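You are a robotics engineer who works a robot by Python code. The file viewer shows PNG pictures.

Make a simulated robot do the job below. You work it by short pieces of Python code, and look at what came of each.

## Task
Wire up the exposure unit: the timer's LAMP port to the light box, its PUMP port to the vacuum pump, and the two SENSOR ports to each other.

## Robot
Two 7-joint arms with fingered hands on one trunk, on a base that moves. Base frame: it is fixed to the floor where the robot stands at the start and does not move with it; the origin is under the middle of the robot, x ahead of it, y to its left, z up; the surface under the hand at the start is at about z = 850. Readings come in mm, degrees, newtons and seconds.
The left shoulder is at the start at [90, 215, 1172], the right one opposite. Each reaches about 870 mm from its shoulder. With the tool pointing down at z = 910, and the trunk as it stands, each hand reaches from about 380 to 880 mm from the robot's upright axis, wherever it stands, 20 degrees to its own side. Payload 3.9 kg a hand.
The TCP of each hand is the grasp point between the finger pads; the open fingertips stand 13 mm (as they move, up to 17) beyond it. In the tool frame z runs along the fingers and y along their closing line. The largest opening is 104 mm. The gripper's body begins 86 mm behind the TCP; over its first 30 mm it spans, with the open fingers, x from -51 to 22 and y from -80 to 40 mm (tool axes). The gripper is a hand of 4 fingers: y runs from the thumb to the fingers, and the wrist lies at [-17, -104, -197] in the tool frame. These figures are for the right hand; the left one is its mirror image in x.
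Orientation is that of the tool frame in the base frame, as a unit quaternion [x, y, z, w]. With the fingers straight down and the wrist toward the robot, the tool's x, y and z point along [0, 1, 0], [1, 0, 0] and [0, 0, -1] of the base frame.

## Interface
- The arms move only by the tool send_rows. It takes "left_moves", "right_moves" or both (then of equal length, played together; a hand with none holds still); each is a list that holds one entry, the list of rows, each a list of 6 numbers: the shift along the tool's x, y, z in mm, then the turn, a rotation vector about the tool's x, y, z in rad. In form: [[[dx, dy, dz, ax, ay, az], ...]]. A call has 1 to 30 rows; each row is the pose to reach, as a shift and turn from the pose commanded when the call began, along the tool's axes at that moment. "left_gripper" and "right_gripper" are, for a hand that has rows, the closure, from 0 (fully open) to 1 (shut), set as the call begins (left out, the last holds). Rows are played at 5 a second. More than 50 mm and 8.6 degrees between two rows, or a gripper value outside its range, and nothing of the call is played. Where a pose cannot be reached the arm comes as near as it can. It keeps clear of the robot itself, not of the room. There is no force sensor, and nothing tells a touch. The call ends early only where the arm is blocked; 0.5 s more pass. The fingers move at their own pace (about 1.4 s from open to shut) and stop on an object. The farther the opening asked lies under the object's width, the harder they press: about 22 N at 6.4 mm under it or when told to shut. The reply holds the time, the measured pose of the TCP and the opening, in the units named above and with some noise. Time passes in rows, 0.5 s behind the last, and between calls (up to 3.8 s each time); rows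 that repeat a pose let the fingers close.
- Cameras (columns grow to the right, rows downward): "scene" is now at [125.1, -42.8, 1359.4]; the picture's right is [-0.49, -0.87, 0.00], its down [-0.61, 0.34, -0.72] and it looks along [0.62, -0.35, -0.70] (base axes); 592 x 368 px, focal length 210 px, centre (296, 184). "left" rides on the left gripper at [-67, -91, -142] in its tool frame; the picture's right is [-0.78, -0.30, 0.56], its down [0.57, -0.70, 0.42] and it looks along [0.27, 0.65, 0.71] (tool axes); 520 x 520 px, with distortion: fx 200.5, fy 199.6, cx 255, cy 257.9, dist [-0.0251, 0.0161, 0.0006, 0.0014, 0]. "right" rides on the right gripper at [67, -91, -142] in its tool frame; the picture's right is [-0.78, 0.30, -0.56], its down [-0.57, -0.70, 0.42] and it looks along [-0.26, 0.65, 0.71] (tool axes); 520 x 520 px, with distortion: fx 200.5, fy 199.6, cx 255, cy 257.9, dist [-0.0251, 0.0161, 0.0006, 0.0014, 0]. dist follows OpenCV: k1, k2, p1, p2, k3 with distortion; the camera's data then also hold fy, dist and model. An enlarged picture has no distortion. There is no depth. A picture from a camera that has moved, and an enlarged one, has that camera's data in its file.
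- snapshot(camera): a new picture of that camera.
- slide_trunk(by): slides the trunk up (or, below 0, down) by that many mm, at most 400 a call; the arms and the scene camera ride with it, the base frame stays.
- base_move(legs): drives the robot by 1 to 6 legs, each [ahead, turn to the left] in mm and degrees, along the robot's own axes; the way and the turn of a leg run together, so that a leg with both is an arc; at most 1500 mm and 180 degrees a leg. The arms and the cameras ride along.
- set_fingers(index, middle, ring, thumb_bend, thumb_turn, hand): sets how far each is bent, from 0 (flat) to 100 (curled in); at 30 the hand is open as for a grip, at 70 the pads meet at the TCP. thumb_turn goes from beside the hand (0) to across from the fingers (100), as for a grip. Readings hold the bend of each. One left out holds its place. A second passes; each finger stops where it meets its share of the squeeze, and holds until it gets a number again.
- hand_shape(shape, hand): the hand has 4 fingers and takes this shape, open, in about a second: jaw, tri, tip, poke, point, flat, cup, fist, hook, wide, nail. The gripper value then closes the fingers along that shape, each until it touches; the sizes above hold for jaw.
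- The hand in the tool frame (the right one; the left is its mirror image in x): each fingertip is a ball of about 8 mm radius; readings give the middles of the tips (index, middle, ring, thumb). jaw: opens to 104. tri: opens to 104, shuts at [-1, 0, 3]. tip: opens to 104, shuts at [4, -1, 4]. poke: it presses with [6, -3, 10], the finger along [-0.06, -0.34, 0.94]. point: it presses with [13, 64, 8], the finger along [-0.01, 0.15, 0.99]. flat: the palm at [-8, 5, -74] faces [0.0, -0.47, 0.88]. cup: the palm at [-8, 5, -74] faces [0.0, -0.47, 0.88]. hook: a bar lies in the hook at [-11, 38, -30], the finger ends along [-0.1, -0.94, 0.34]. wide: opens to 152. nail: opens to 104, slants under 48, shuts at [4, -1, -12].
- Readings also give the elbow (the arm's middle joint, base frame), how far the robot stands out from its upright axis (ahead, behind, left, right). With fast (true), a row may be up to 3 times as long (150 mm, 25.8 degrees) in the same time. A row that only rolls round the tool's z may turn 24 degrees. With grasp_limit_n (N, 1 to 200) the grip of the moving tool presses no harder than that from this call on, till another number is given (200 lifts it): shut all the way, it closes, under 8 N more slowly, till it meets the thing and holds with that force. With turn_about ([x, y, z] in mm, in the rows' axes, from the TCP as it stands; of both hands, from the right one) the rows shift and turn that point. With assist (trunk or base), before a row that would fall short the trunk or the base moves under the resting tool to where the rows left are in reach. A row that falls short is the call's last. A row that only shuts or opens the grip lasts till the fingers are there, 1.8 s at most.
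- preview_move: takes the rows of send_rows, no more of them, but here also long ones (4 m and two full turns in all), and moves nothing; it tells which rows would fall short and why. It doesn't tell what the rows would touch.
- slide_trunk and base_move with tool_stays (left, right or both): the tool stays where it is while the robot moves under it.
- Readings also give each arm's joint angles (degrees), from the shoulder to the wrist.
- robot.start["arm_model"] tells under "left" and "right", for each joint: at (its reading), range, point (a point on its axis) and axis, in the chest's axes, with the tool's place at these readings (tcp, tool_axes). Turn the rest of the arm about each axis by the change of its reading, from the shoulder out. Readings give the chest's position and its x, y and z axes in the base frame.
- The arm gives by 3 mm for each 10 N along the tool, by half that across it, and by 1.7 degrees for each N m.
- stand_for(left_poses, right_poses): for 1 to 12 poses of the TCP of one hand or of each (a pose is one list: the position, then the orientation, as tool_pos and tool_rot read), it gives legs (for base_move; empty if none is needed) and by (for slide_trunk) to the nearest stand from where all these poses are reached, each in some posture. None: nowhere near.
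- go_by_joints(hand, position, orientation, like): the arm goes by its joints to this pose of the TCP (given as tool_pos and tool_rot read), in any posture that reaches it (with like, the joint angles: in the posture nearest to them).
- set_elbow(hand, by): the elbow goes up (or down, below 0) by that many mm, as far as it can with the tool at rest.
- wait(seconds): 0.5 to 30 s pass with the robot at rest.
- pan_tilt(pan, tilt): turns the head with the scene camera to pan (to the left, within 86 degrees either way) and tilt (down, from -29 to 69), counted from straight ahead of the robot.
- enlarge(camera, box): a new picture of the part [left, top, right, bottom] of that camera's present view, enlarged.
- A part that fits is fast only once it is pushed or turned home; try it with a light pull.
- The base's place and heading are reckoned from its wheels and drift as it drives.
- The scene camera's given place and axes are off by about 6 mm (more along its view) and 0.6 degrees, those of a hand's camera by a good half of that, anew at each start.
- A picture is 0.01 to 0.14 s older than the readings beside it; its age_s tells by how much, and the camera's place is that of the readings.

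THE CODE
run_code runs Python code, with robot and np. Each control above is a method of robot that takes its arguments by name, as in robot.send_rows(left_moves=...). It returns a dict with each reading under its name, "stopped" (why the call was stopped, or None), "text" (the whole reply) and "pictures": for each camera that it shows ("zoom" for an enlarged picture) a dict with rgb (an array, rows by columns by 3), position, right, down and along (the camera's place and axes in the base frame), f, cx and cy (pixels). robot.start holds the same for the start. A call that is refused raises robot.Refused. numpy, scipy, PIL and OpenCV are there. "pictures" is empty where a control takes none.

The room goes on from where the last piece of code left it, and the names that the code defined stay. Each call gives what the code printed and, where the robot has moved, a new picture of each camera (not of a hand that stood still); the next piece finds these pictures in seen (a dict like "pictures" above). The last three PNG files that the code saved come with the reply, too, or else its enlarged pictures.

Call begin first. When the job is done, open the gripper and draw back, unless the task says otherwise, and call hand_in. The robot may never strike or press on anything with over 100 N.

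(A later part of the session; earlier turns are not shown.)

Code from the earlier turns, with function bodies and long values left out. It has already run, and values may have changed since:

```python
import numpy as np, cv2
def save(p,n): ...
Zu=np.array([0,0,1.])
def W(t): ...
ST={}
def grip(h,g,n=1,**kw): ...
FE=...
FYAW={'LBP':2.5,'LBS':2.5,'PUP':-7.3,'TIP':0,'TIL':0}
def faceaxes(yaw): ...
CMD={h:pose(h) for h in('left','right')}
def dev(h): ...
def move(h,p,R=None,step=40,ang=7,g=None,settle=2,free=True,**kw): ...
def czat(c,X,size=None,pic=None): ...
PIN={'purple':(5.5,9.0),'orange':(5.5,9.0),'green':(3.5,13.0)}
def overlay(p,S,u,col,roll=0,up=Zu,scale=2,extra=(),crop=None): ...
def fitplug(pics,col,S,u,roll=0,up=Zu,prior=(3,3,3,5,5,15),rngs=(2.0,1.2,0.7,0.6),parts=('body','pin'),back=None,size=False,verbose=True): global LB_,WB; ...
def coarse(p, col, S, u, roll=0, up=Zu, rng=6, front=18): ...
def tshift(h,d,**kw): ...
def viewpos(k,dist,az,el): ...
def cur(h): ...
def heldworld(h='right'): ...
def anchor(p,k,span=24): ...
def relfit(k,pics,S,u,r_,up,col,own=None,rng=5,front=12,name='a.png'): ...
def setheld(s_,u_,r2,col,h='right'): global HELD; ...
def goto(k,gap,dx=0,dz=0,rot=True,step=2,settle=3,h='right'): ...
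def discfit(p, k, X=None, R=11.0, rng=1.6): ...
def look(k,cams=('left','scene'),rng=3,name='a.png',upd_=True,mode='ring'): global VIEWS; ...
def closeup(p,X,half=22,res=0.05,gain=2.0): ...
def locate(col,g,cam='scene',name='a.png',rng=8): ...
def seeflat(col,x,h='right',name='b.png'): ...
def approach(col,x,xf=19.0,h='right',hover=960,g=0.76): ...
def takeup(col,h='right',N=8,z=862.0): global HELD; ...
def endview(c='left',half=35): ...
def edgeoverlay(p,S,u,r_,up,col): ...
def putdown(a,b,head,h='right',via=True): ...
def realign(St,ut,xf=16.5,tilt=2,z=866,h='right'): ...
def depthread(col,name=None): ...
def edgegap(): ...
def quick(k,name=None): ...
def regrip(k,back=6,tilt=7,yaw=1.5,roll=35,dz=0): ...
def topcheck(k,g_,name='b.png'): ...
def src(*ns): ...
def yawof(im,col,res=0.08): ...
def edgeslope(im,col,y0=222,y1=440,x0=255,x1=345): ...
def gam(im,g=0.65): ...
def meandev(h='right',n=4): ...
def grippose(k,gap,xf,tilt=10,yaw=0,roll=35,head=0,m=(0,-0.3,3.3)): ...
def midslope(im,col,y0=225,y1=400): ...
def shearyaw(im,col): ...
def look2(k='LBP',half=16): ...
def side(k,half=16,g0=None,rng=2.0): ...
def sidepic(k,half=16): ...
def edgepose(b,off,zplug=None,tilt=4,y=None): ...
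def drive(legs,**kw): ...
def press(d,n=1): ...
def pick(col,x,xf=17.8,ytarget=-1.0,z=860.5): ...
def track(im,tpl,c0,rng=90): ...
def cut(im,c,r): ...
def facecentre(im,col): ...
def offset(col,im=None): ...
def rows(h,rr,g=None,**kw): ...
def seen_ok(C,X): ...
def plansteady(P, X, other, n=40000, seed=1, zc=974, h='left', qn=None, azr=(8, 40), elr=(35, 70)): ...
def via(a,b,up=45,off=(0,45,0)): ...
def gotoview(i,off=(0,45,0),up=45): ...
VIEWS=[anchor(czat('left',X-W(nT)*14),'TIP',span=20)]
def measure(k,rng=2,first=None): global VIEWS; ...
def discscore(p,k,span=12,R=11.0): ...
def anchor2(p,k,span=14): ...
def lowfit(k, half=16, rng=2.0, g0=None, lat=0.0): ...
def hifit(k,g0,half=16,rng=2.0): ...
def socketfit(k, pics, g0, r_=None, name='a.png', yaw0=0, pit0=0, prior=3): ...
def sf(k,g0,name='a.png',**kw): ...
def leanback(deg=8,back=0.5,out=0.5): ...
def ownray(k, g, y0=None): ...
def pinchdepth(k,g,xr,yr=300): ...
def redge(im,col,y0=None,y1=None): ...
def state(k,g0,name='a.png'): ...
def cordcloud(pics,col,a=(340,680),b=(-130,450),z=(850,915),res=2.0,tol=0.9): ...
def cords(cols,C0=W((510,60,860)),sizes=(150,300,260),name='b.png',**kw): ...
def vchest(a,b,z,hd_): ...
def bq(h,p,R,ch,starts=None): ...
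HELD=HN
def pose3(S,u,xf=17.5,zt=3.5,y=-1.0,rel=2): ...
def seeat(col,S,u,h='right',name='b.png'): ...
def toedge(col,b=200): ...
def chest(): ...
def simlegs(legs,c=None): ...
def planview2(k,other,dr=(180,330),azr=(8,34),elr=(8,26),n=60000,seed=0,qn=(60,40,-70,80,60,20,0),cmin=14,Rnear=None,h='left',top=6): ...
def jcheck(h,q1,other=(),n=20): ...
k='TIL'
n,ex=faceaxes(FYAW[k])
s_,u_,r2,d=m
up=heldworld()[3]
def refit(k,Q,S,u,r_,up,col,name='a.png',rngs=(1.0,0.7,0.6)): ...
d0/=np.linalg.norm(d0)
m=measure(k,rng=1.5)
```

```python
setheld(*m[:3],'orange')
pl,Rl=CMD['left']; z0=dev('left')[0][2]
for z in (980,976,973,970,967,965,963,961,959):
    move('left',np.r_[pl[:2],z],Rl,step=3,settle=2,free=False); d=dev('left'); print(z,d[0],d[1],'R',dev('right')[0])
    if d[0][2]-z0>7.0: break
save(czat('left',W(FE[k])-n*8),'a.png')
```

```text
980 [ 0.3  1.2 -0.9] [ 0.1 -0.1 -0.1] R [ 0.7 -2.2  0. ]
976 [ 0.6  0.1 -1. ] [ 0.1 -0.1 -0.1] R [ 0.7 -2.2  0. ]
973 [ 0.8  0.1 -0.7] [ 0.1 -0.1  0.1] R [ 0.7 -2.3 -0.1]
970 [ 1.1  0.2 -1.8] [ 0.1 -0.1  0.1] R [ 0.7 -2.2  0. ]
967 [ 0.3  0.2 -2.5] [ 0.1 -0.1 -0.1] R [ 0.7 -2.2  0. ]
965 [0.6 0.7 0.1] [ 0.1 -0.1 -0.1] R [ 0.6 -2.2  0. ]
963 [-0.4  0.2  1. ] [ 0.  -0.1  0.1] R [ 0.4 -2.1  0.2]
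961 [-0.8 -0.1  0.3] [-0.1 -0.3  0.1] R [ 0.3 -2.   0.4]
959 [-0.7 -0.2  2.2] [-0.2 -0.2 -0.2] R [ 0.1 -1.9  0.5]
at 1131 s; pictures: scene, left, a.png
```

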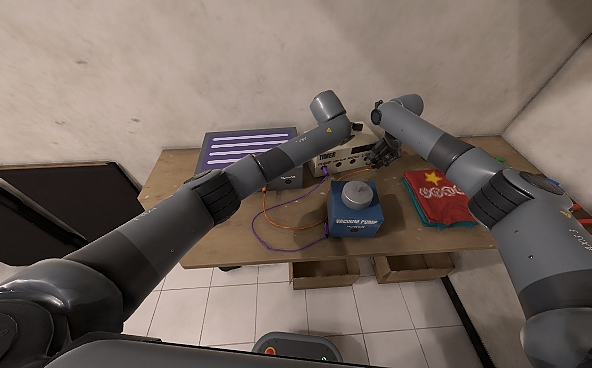

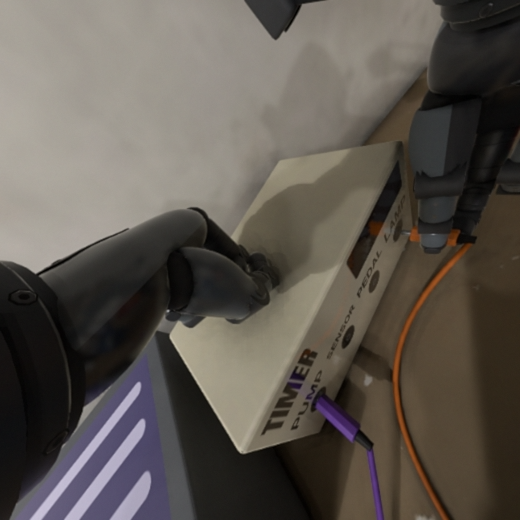

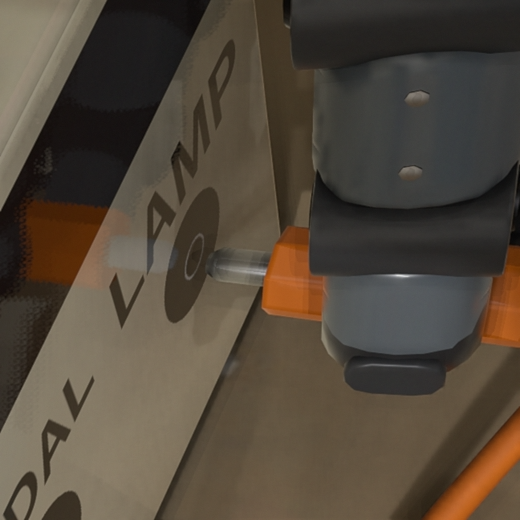

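```python
for z in (957,955,953):
    move('left',np.r_[pl[:2],z],Rl,step=3,settle=2,free=False); d=dev('left'); print(z,d[0],d[1],'R',dev('right')[0])
    if d[0][2]>6.0: break
def two(k,name='a.png',rngs=(1.2,0.7,0.6),S=None):
    n,ex=faceaxes(FYAW[k]); X=W(FE[k]); S0,u,r_,up,col=heldworld(); S=S0 if S is None else S
    Q=[anchor2(czat('left',X-n*10),k),anchor2(czat('scene',X-n*14),k,span=5)]
    return refit(k,Q,S,u,r_,up,col,name=name,rngs=rngs)
m=two(k)
```

```text
dev left [-0.9 -0.2  3.9] [-0.4 -0.4  0. ]
957 [-0.9 -0.2  3.9] [-0.4 -0.4  0. ] R [-1.3 -1.5  2.2]
dev left [-0.7 -0.4  6.1] [-0.4 -0.5  0. ]
955 [-0.7 -0.4  6.1] [-0.4 -0.5  0. ] R [-1.8 -1.2  2.6]
[disc 0.47 116 1.08] [disc 1.03 57 0.23]  fit n [95, 73] med 0.06 
tip: gap 3.32 right -1.78 up 1.22 | axis right 0.5 up -1.6 deg
at 1133 s; pictures: scene, a.png
```

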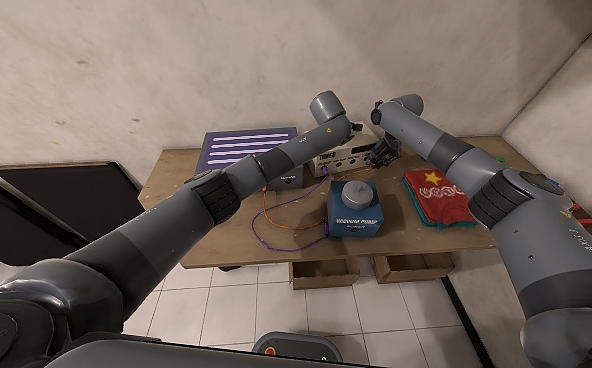

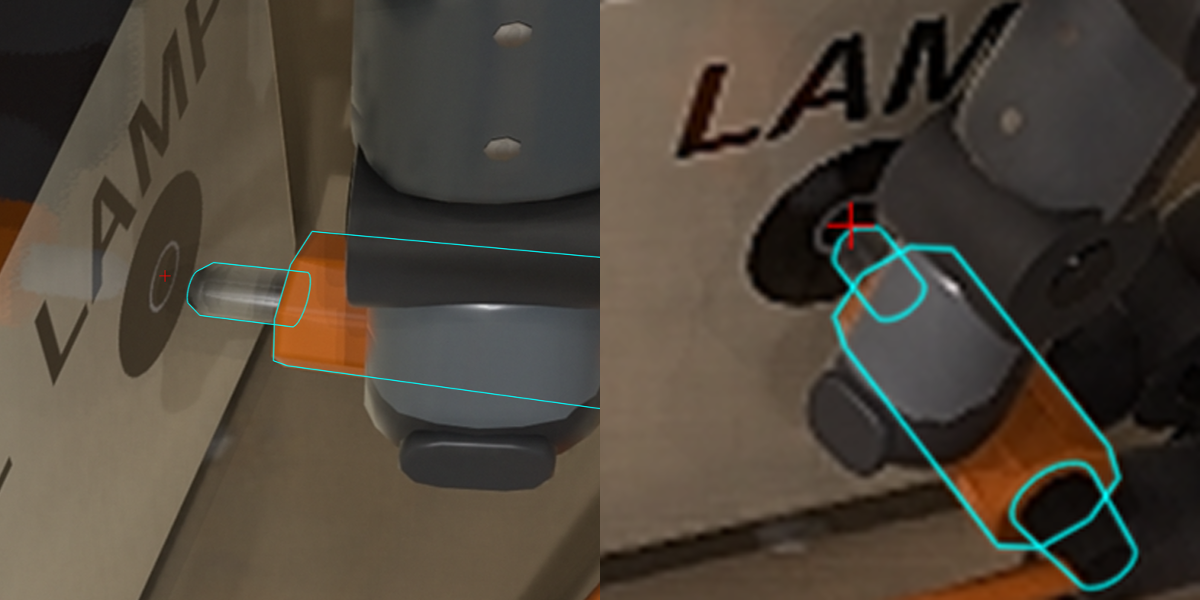

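```python
def hiview(k,S=None,name='a.png',half=14,verbose=True):
    # one view from above; gives the gap and the error across the line of sight, and the plug put at height 0 along the ray
    n,ex=faceaxes(FYAW[k]); X=W(FE[k]); S0,u,r_,up,col=heldworld(); S=S0 if S is None else S
    q=anchor2(czat('left',X-n*8),k); s1=coarse(q,col,S,u,r_,up,rng=2.0,front=6)
    s_,u_,r2=fitplug([q],col,s1,u,r_,up,prior=(3,3,3,0.3,0.3,3),rngs=(1.0,0.7,0.6),verbose=False)
    tip=s_+u_*PIN[col][1]; d=tip-q['position']; d/=np.linalg.norm(d); e=tip-X; t=-(np.array([e@ex,e[2]])@np.array([d@ex,d[2]]))/((d@ex)**2+d[2]**2); e2=e+d*t
    print('nearest the axis: gap %.2f right %.2f up %.2f; ray (n,ex,z) %s'%(-e2@n,e2@ex,e2[2],np.round([d@n,d@ex,d[2]],2)),'devR',dev('right')[0],'L',dev('left')[0],ST['right_gripper_width'])
    im=np.hstack([overlay(q,s_,u_,col,r2,up,extra=[X],crop=half+6),cv2.resize(closeup(q,X-n*4,half=half,res=half/300,gain=1.8),(600,600))])
    if name: save(im,name)
    return e2,im
def nudge(k,fw=0,right=0,up=0,settle=3):
    n,ex=faceaxes(FYAW[k]); p,R=CMD['right']; return move('right',p+n*fw+ex*right+Zu*up,R,step=2,settle=settle,free=False)
print(dev('right')[0]); nudge(k,2.3,2.6,-2.5); 
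e,im=hiview(k,S=W(FE[k])-n*10.7)
```

```text
[-1.8 -1.2  2.6]
[disc 0.29 108 0.94] nearest the axis: gap 0.92 right -1.06 up -0.67; ray (n,ex,z) [ 0.2  0.5 -0.8] devR [-0.1 -0.5 -1.4] L [-0.6 -0.5  6.4] 7.9
at 1134 s; pictures: scene, right, a.png
```

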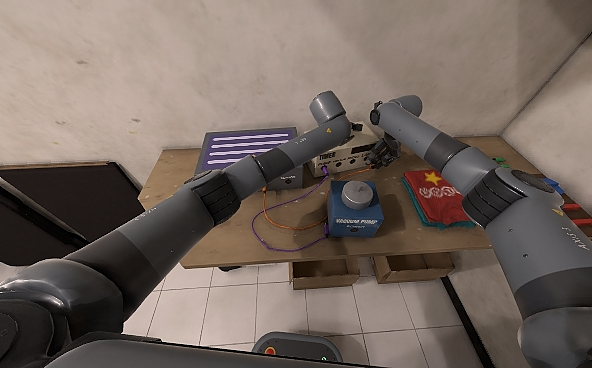

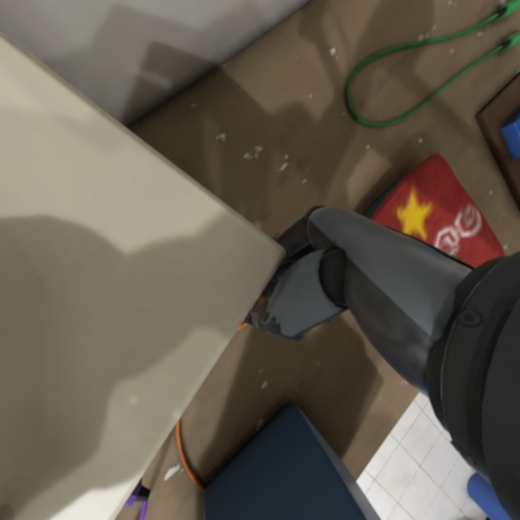

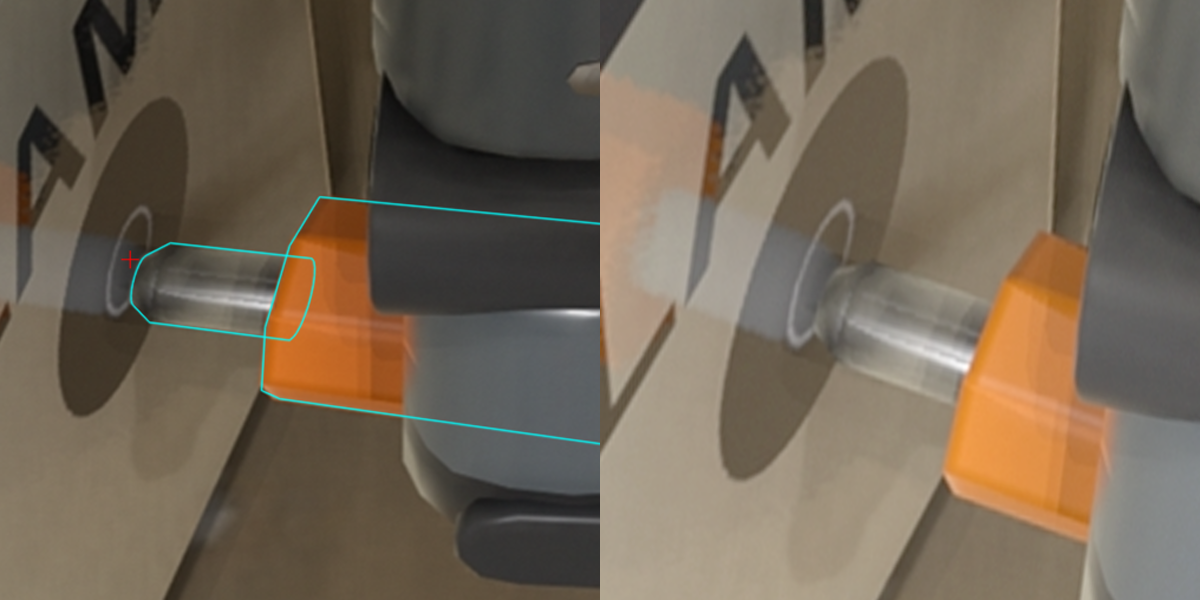

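```python
nudge(k,-1.2,0,0,settle=1); nudge(k,0,-0.7,2.7); e,im=hiview(k,S=W(FE[k])-n*10.5)
```

```text
[disc 0.30 109 1.00] nearest the axis: gap 1.01 right 0.04 up 0.02; ray (n,ex,z) [ 0.2  0.5 -0.8] devR [ 1.7 -0.9 -0.1] L [-0.6  0.9  8.1] 8.5
at 1136 s; pictures: scene, right, a.png
```

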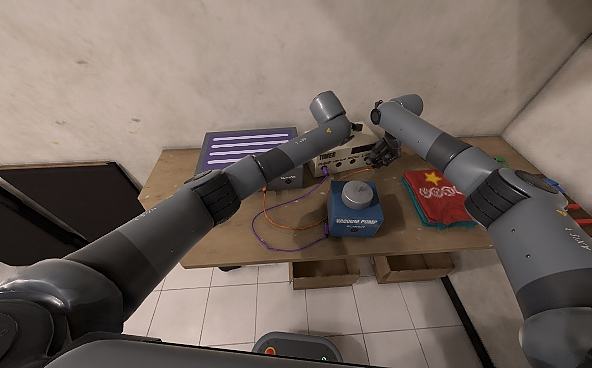

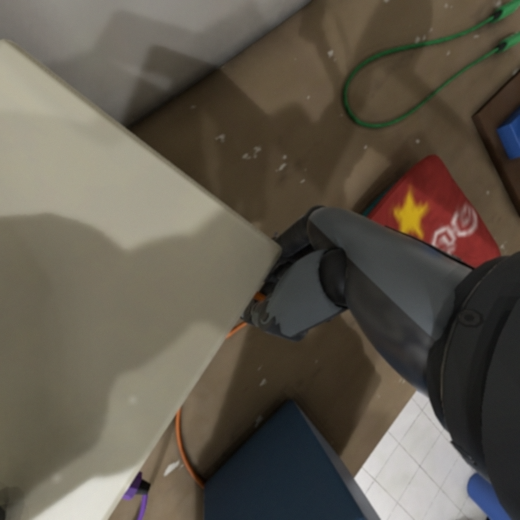

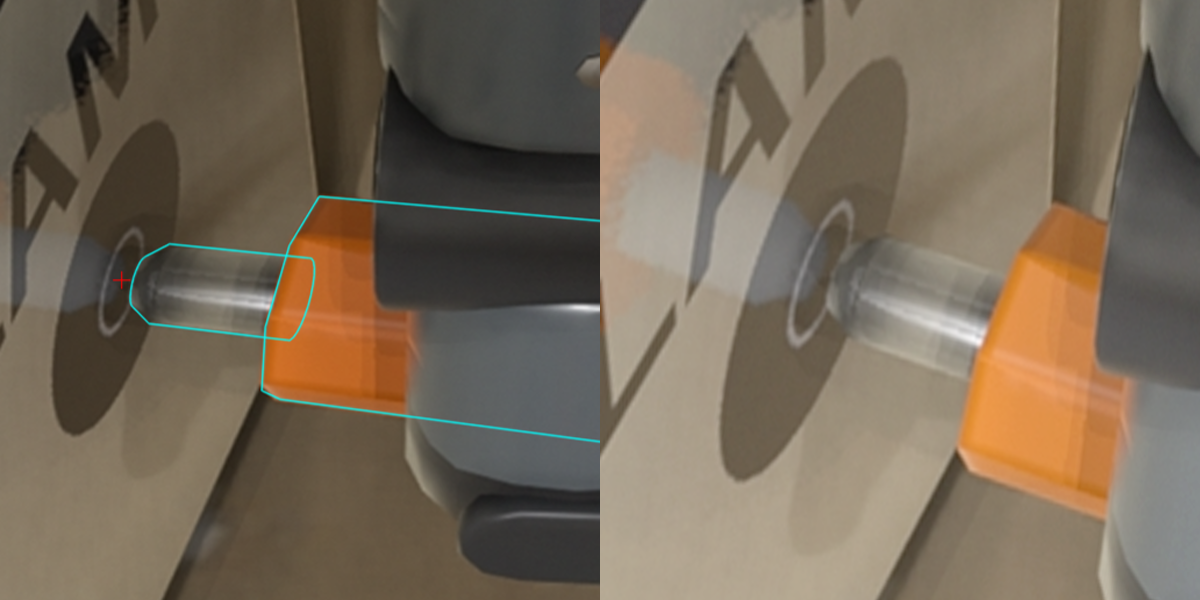

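```python
ims=[]; g=10.0
for i in range(3):
    nudge(k,1.1); e,im=hiview(k,S=W(FE[k])-n*(g-1.0),name=None); g=-e@n+9; ims.append(im[:,600:])
save(np.hstack(ims),'a.png')
```

```text
[disc 0.29 105 1.04] nearest the axis: gap -0.21 right -0.11 up -0.07; ray (n,ex,z) [ 0.2  0.5 -0.8] devR [-0.3 -0.5 -1.2] L [-0.7  0.8  8. ] 8.6
[disc 0.28 108 1.14] nearest the axis: gap -0.45 right -0.08 up -0.05; ray (n,ex,z) [ 0.2  0.5 -0.8] devR [-1.2  0.   0.1] L [-0.5  1.   7.9] 8.6
[disc 0.28 105 1.05] nearest the axis: gap -1.10 right -0.07 up -0.04; ray (n,ex,z) [ 0.2  0.5 -0.8] devR [-1.  -1.7  0. ] L [-0.6  0.6  8. ] 7.8
at 1139 s; pictures: scene, a.png
```

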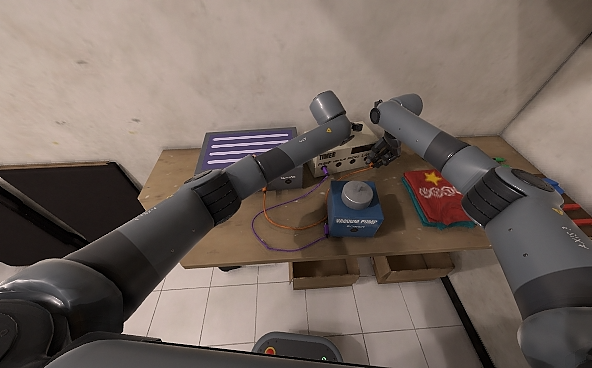

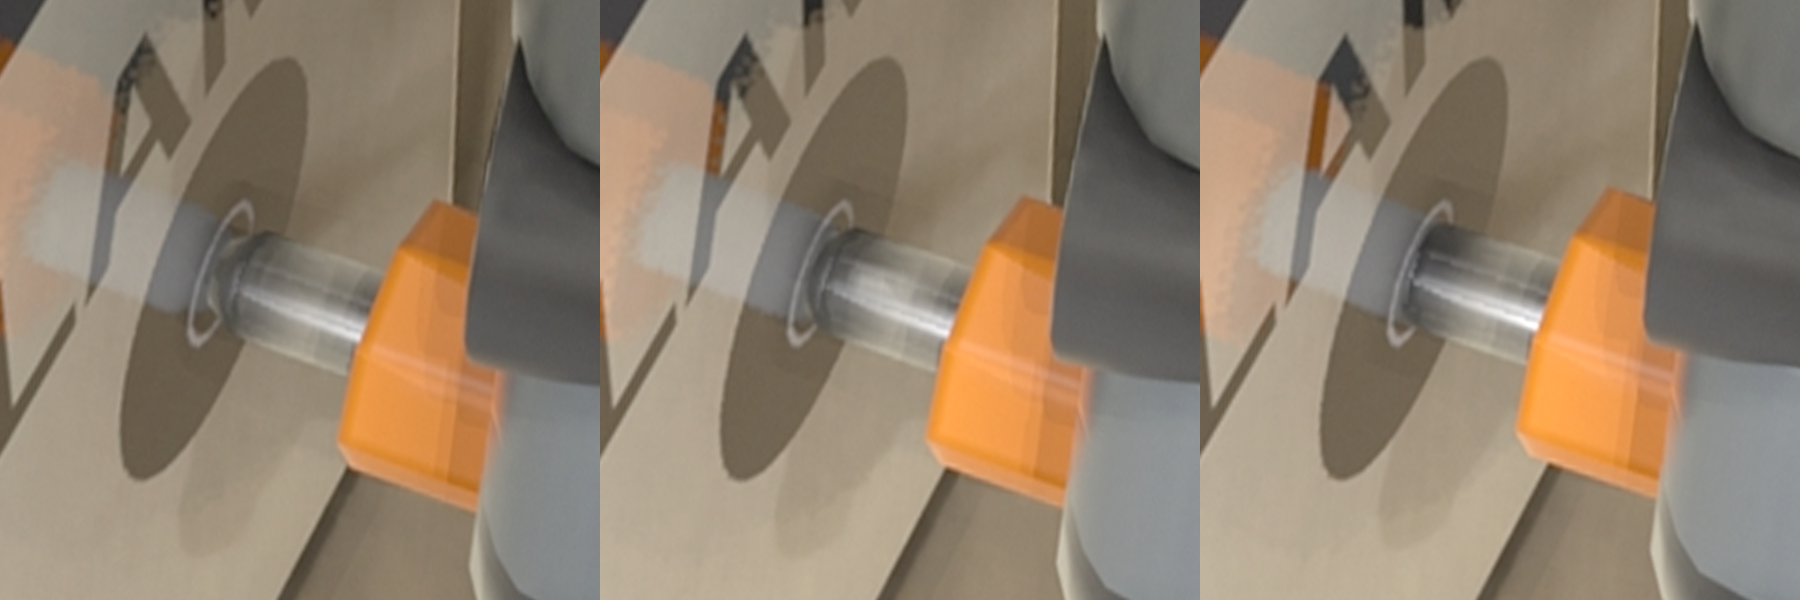

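```python
ims=[]
for i in range(3):
    nudge(k,1.1); e,im=hiview(k,S=W(FE[k])-n*(g-0.8),name=None); g=-e@n+9; ims.append(im[:,600:])
save(np.hstack(ims),'a.png'); print(ST['right_fingertips'])
```

```text
[disc 0.28 106 0.98] nearest the axis: gap -1.75 right -0.05 up -0.03; ray (n,ex,z) [ 0.2  0.5 -0.8] devR [-1.4 -1.6  0. ] L [-0.7  0.6  8. ] 7.3
[disc 0.27 106 1.13] nearest the axis: gap -2.61 right -0.08 up -0.05; ray (n,ex,z) [ 0.3  0.5 -0.8] devR [-0.8 -1.1  0.2] L [-0.7  0.9  8.4] 7.3
[disc 0.26 99 0.86] nearest the axis: gap -2.94 right -0.04 up -0.02; ray (n,ex,z) [ 0.3  0.5 -0.8] devR [-1.  -2.2  0.4] L [-0.7  0.9  8.3] 8.0
[[7.9, 10.6, 3.5], [-10.6, 10.9, 3.2], [-29.1, -4.5, -64.2], [-0.8, -13.5, 2.1]]
at 1142 s; pictures: scene, a.png
```

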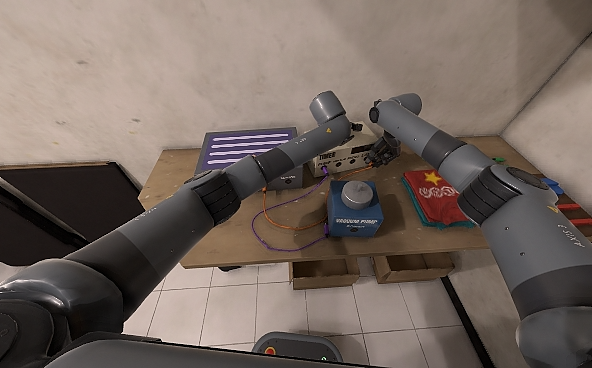

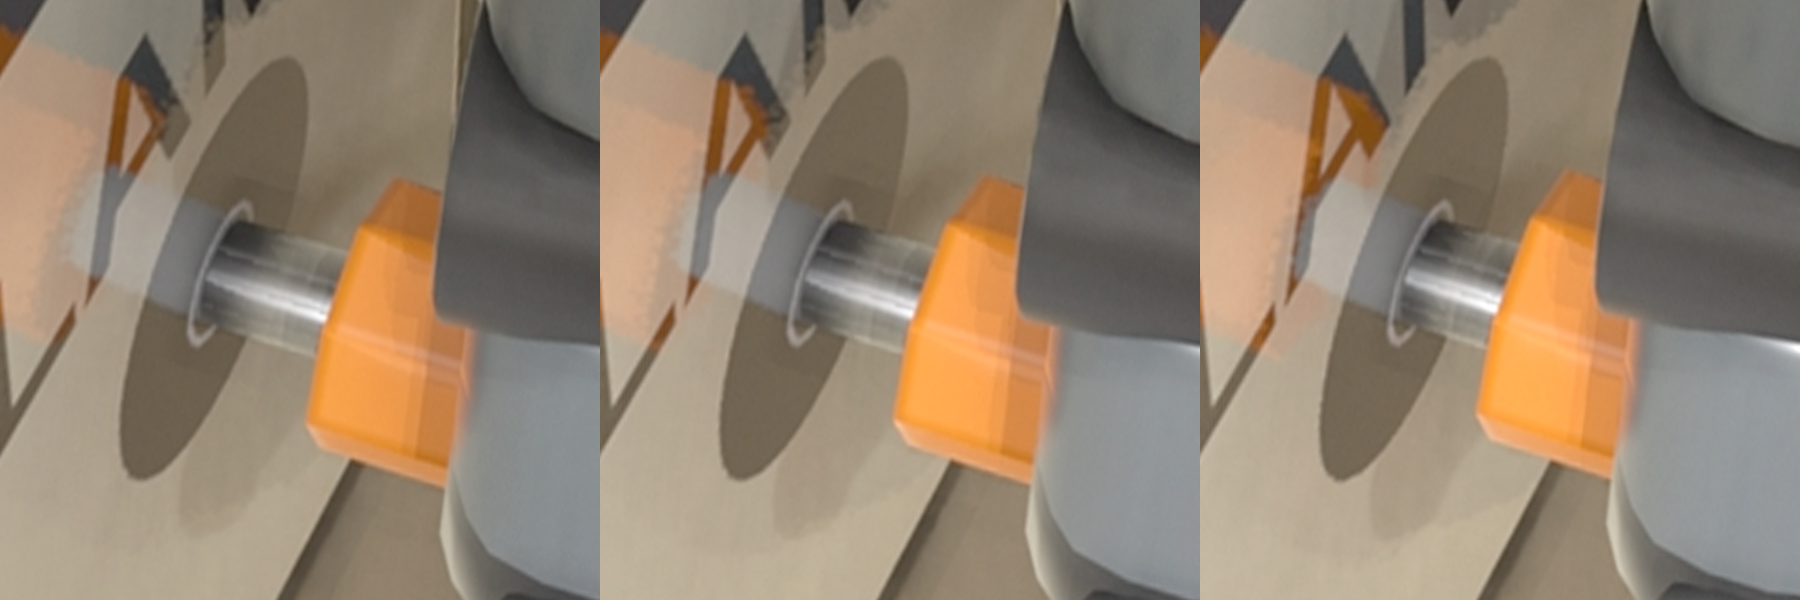

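```python
X=W(FE[k]); save(czat('left',X+Zu*45+ex*10,130),'a.png'); save(czat('right',X+Zu*50+ex*10,150),'b.png'); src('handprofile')
print(HELD, np.round(CMD['right'][1].T@n,3).tolist())
```

```text
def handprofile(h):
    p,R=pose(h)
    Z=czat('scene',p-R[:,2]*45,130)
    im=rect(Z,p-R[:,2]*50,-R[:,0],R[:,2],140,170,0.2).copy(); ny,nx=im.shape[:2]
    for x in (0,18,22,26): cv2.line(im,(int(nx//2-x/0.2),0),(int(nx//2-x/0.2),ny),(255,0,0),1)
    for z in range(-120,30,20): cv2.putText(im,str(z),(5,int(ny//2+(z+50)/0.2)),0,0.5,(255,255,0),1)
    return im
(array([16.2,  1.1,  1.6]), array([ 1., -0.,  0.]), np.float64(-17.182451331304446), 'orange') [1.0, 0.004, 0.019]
at 1142 s; pictures: a.png, b.png
```

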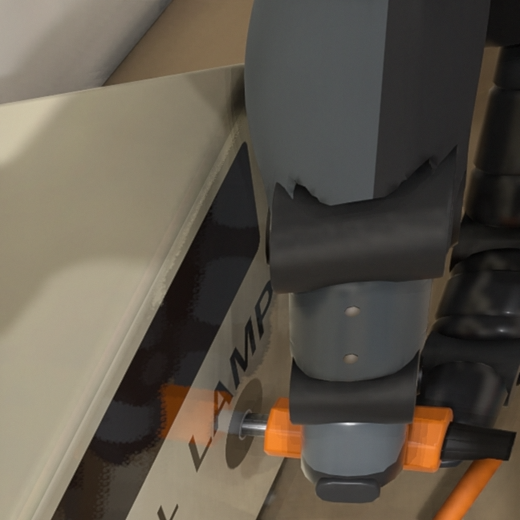

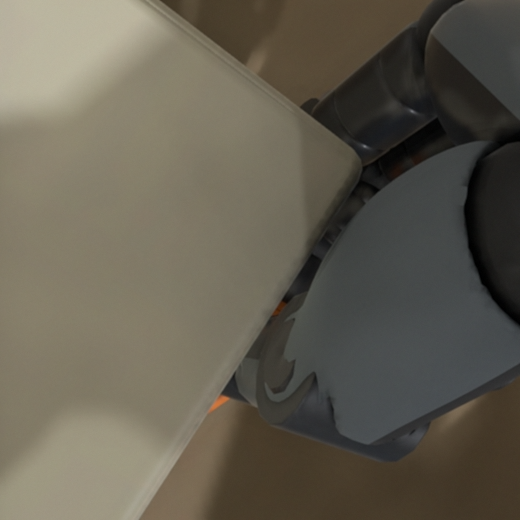

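```python
ims=[]
for i in range(2):
    nudge(k,1.0); e,im=hiview(k,S=W(FE[k])-n*(g-0.6),name=None); g=-e@n+9; ims.append(im[:,600:])
    if g<5.2: break
save(np.hstack(ims),'a.png'); save(czat('right',X+Zu*50+ex*10,150),'b.png')
```

```text
[disc 0.34 104 1.07] nearest the axis: gap -3.43 right -0.04 up -0.02; ray (n,ex,z) [ 0.3  0.5 -0.8] devR [-1.5 -1.4 -0.6] L [-0.7  0.7  7.9] 8.0
[disc 0.32 91 0.95] nearest the axis: gap -4.00 right -0.10 up -0.07; ray (n,ex,z) [ 0.3  0.5 -0.8] devR [-1.9 -2.3  0.5] L [-1.2  0.8  7.9] 7.7
at 1144 s; pictures: scene, a.png, b.png
```

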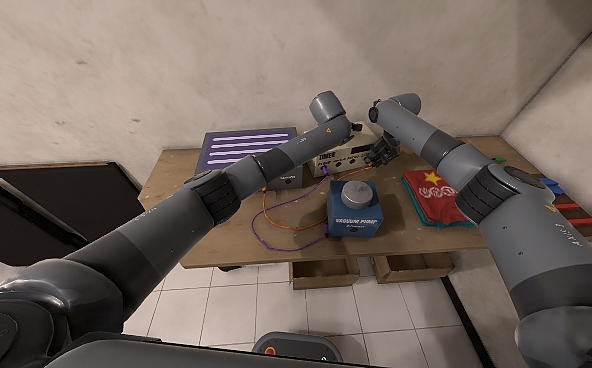

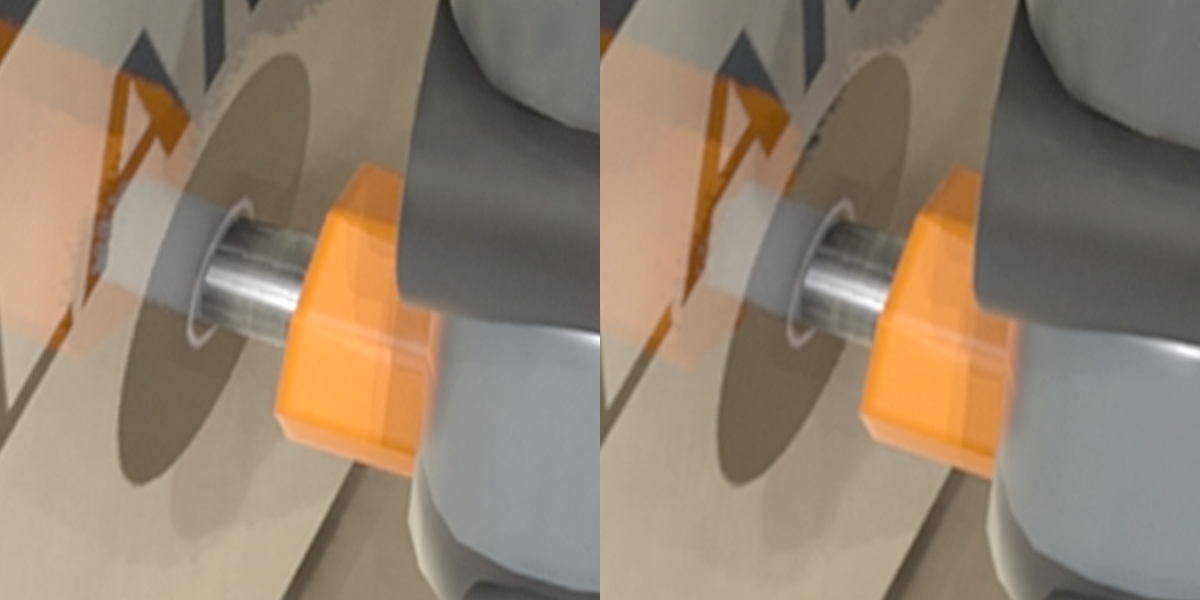

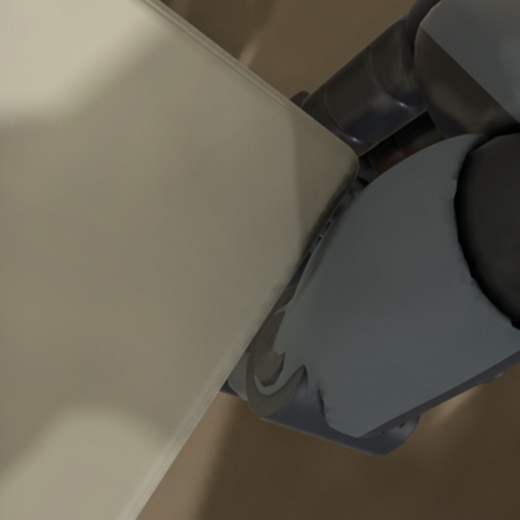

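```python
nudge(k,-2.6); e,im=hiview(k,S=W(FE[k])-n*g,name=None); ims=[im[:,600:]]
rows('right',[[0]*6]*3,None,grasp_limit_n=2); e,im=hiview(k,S=W(FE[k])-n*g,name=None); ims.append(im[:,600:])
grip('right',0.81,n=4); e,im=hiview(k,S=W(FE[k])-n*g,name=None); ims.append(im[:,600:]); print(ST['right_fingertips'])
save(np.hstack(ims),'a.png'); save(czat('left',X-n*18+Zu*5,70),'b.png')
```

```text
[disc 0.37 106 1.03] nearest the axis: gap -5.37 right -0.05 up -0.03; ray (n,ex,z) [ 0.3  0.5 -0.8] devR [ 0.3 -1.3  0.3] L [-0.9  0.9  8.1] 7.6
[disc 0.37 105 1.15] nearest the axis: gap -5.39 right -0.08 up -0.05; ray (n,ex,z) [ 0.3  0.5 -0.8] devR [ 0.6 -1.5  0.3] L [-0.8  0.5  8.1] 9.7
[disc 0.47 109 1.21] nearest the axis: gap -5.51 right -0.04 up -0.03; ray (n,ex,z) [ 0.3  0.5 -0.8] devR [ 0.4 -0.9  1.6] L [-0.8  0.6  8.1] 18.3
[[8.2, 18.8, 4.4], [-10.9, 17.2, 4.1], [-29.8, -7.7, -55.1], [-0.8, -18.9, 3.1]]
at 1148 s; pictures: scene, right, a.png, b.png
```

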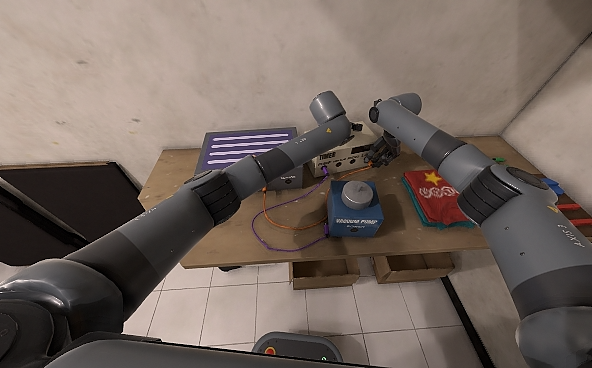

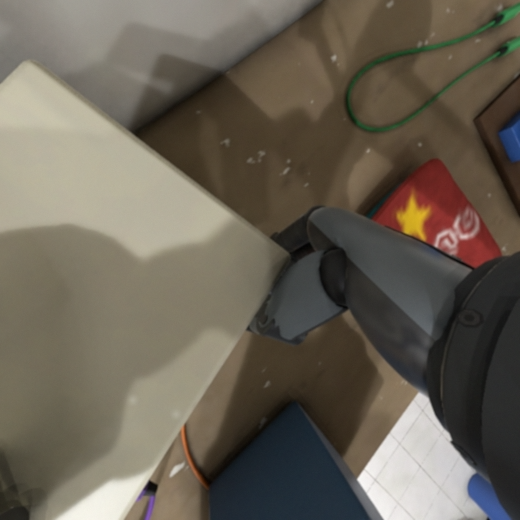

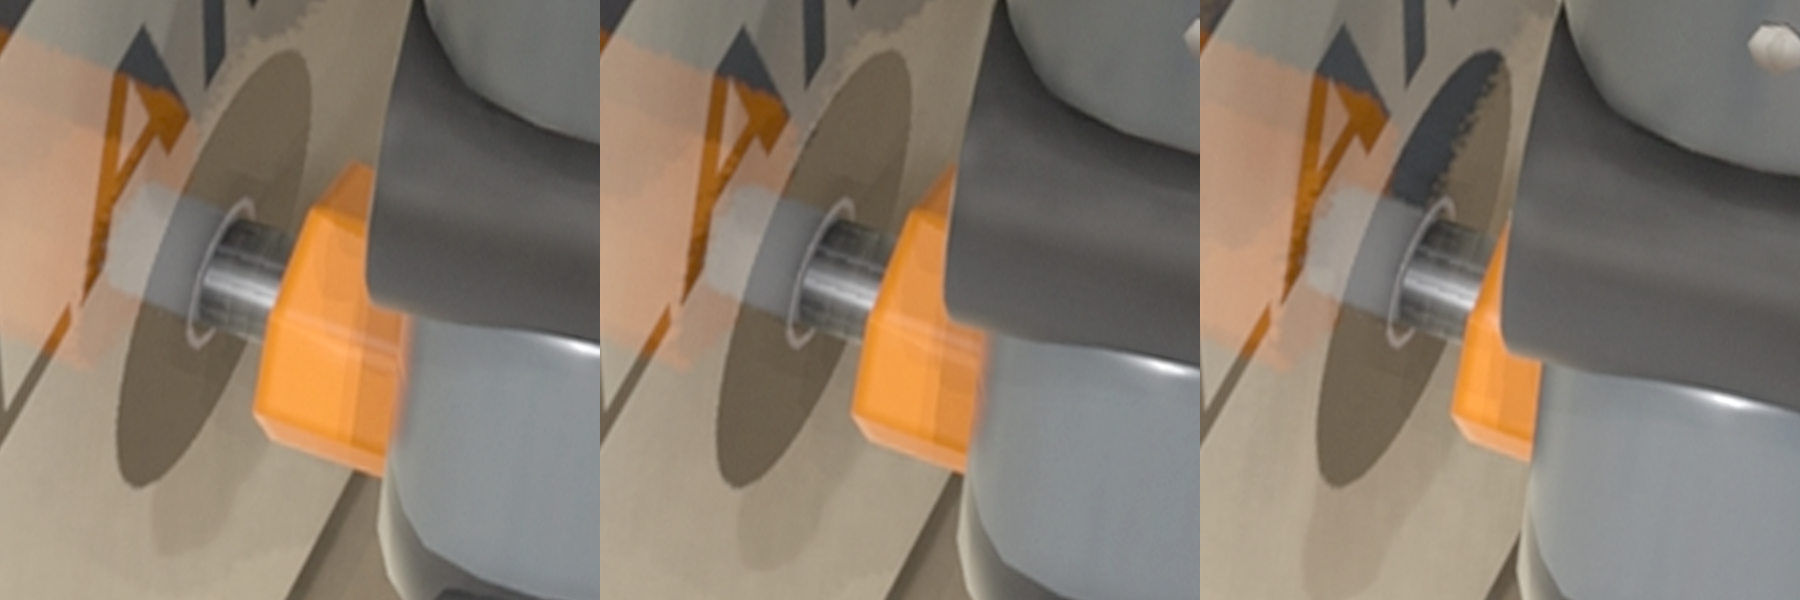

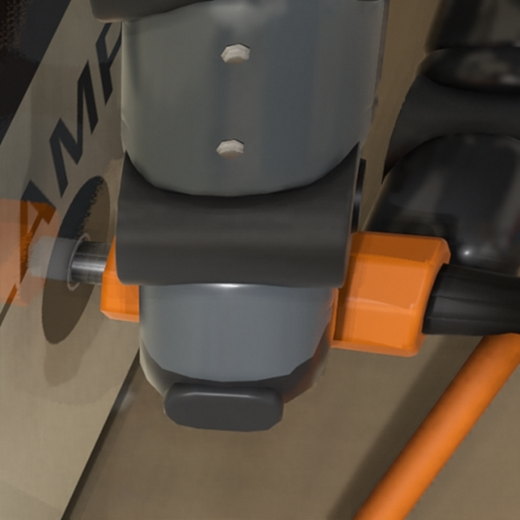

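```python
grip('right',0.79,n=2)
leanback(8); print(dev('right'))
ims=[closeup(czat('left',X-n*18),X-n*20,half=30,res=0.1,gain=1.6)]
grip('right',1.0,n=6,grasp_limit_n=5); print(ST['right_fingertips'],ST['right_gripper_width'],dev('right'))
ims.append(closeup(czat('left',X-n*18),X-n*20,half=30,res=0.1,gain=1.6))
save(np.hstack(ims),'a.png'); e,im=hiview(k,S=X-n*4.3,name=None); save(czat('right',X-n*15,70),'b.png')
```

```text
(array([ 0.3,  0.2, -1.2]), array([-0.2, -0.1,  0.2]))
[[8.0, 11.9, 4.7], [-10.7, 12.5, 4.4], [-30.1, -6.0, -61.6], [0.3, -14.4, 3.2]] 9.4 (array([ 0.5,  0.5, -1.4]), array([-0.1, -0.1,  0.4]))
[disc 0.37 103 1.10] nearest the axis: gap -5.23 right 1.11 up 0.72; ray (n,ex,z) [ 0.3  0.5 -0.8] devR [ 0.5  0.5 -1.4] L [-0.9  0.9  7.9] 9.4
at 1152 s; pictures: scene, right, a.png, b.png
```

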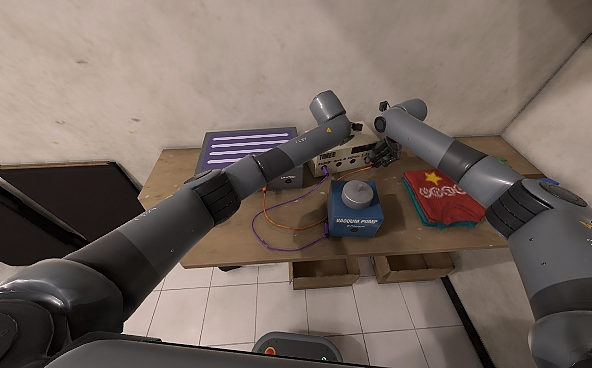

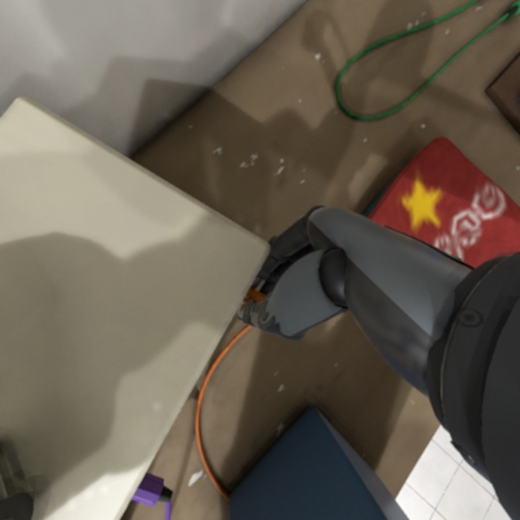

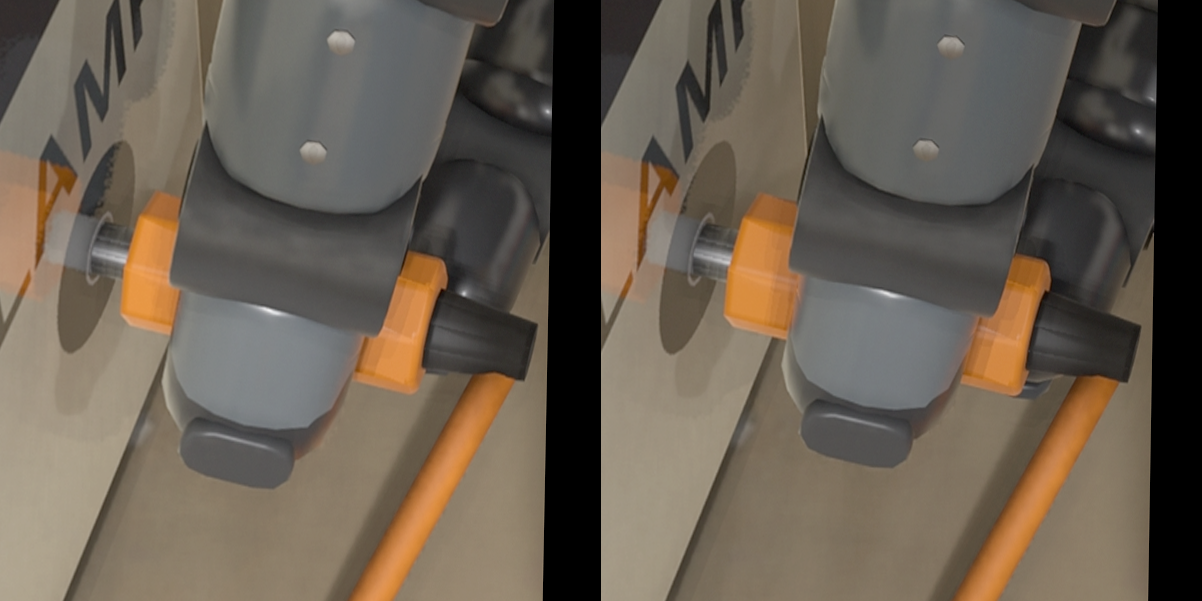

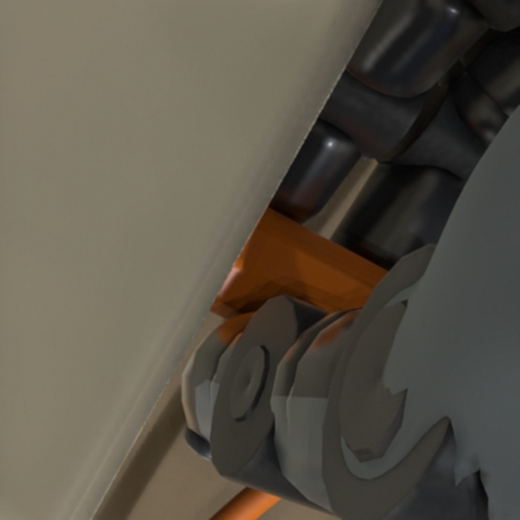

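```python
im,pc,Rt,pt=ownray(k,4.3); xr=redge(im,'orange',300,380); print(xr); pinchdepth(k,4.3,xr,340); print(shearyaw(im,'orange'))
im=im.copy(); cv2.line(im,(xr,280),(xr,400),(0,255,255),1); save(np.clip(255*(im/255.)**0.6,0,255).astype(np.uint8),'a.png')
```

```text
301
plug axis point in tool [-3.4 -1.5  2.9] at pad middle [-3.7 -1.1  3.5] tips [[8.0, 11.9, 4.7], [-10.7, 12.5, 4.4], [0.3, -14.4, 3.2]]
1.4
at 1152 s; pictures: a.png
```

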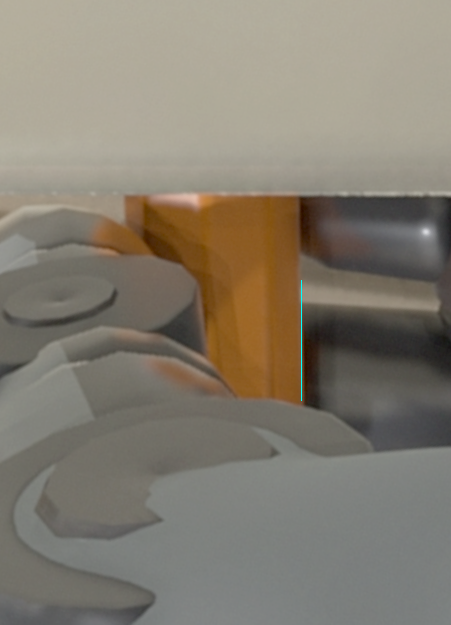

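```python
grip('right',0.79,n=3); tshift('right',(0,0,-1.2),settle=2)
grip('right',1.0,n=6,grasp_limit_n=5); print(ST['right_fingertips'],ST['right_gripper_width'],dev('right'))
im,pc,Rt,pt=ownray(k,4.3); xr=redge(im,'orange',260,360); print(xr); pinchdepth(k,4.3,xr,300); print(shearyaw(im,'orange'))
im=im.copy(); cv2.line(im,(xr,280),(xr,400),(0,255,255),1); save(np.hstack([np.clip(255*(im[:600]/255.)**0.6,0,255).astype(np.uint8),closeup(czat('left',X-n*18),X-n*20,half=30,res=0.1,gain=1.6)[:600]]),'a.png')
```

```text
[[8.5, 12.2, 3.8], [-11.0, 11.8, 4.3], [-30.6, -5.7, -61.8], [0.2, -14.4, 3.1]] 9.4 (array([ 0.2, -0.8, -0.7]), array([-0. ,  0.1,  0.3]))
271
plug axis point in tool [-2.9 -0.9  7.2] at pad middle [-2.7 -1.2  6.8] tips [[8.5, 12.2, 3.8], [-11.0, 11.8, 4.3], [0.2, -14.4, 3.1]]
0.6
at 1157 s; pictures: scene, a.png
```

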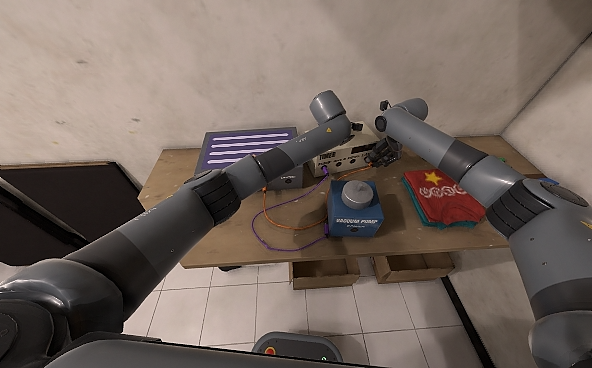

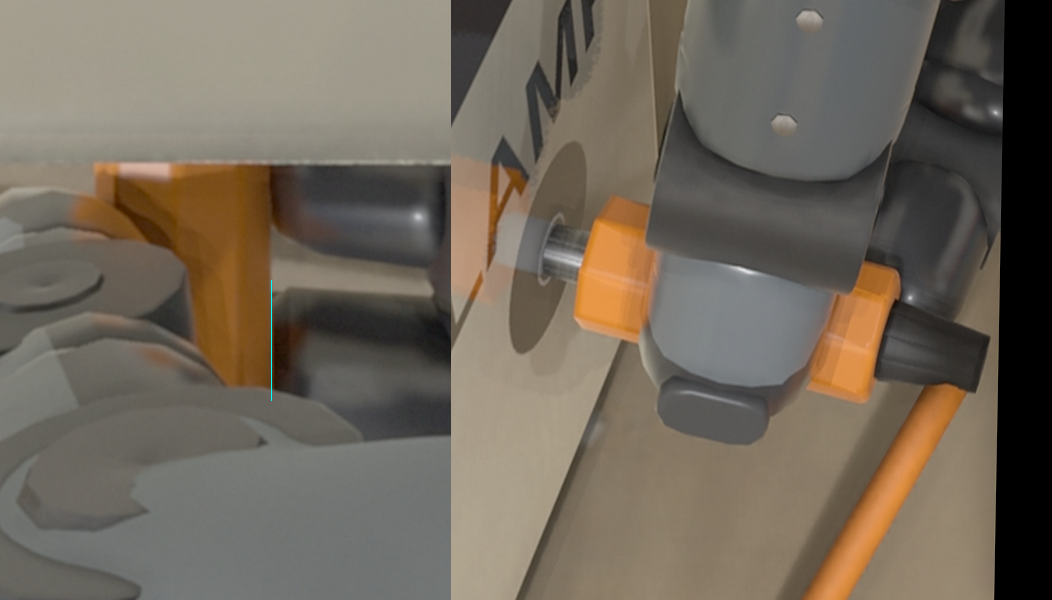

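```python
grip('right',0.79,n=3)
for i in range(4):
    tshift('right',(0,0,0.6),settle=2); im,pc,Rt,pt=ownray(k,4.3); xr=redge(im,'orange',260,360); o=pinchdepth(k,4.3,xr,300)
    if o[2]<6.0: break
grip('right',1.0,n=6,grasp_limit_n=5); print(ST['right_fingertips'],ST['right_gripper_width'],dev('right'))
im,pc,Rt,pt=ownray(k,4.3); xr=redge(im,'orange',260,360); print(xr); pinchdepth(k,4.3,xr,300); print(shearyaw(im,'orange'))
im=im.copy(); cv2.line(im,(xr,280),(xr,400),(0,255,255),1); save(np.hstack([np.clip(255*(im[:600]/255.)**0.6,0,255).astype(np.uint8),closeup(czat('left',X-n*18),X-n*20,half=30,res=0.1,gain=1.6)[:600]]),'a.png')
```

```text
plug axis point in tool [-0.5 -2.2  5.5] at pad middle [-2.1 -0.1  8.9] tips [[7.8, 19.3, 4.4], [-11.2, 18.5, 4.6], [0.2, -19.1, 3.0]]
plug axis point in tool [-1.4 -2.7  4.2] at pad middle [-3.3 -0.1  8.4] tips [[7.8, 19.3, 4.4], [-11.2, 18.5, 4.6], [0.2, -19.1, 3.0]]
plug axis point in tool [ 0.1 -1.9  4.3] at pad middle [-1.3 -0.1  7.2] tips [[7.8, 19.3, 4.4], [-11.2, 18.5, 4.6], [0.2, -19.1, 3.0]]
plug axis point in tool [-1.4 -0.7  4. ] at pad middle [-1.9 -0.1  5. ] tips [[7.8, 19.3, 4.4], [-11.2, 18.5, 4.6], [0.2, -19.1, 3.0]]
[[8.1, 12.1, 3.2], [-11.5, 11.9, 4.2], [-29.5, -7.2, -61.2], [-0.1, -13.8, 3.2]] 8.2 (array([-0.2,  0.6,  1. ]), array([-0.1, -0.1,  0.4]))
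278
plug axis point in tool [-1.5 -1.2  4.2] at pad middle [-1.7 -0.9  4.6] tips [[8.1, 12.1, 3.2], [-11.5, 11.9, 4.2], [-0.1, -13.8, 3.2]]
-0.6
at 1163 s; pictures: scene, a.png
```

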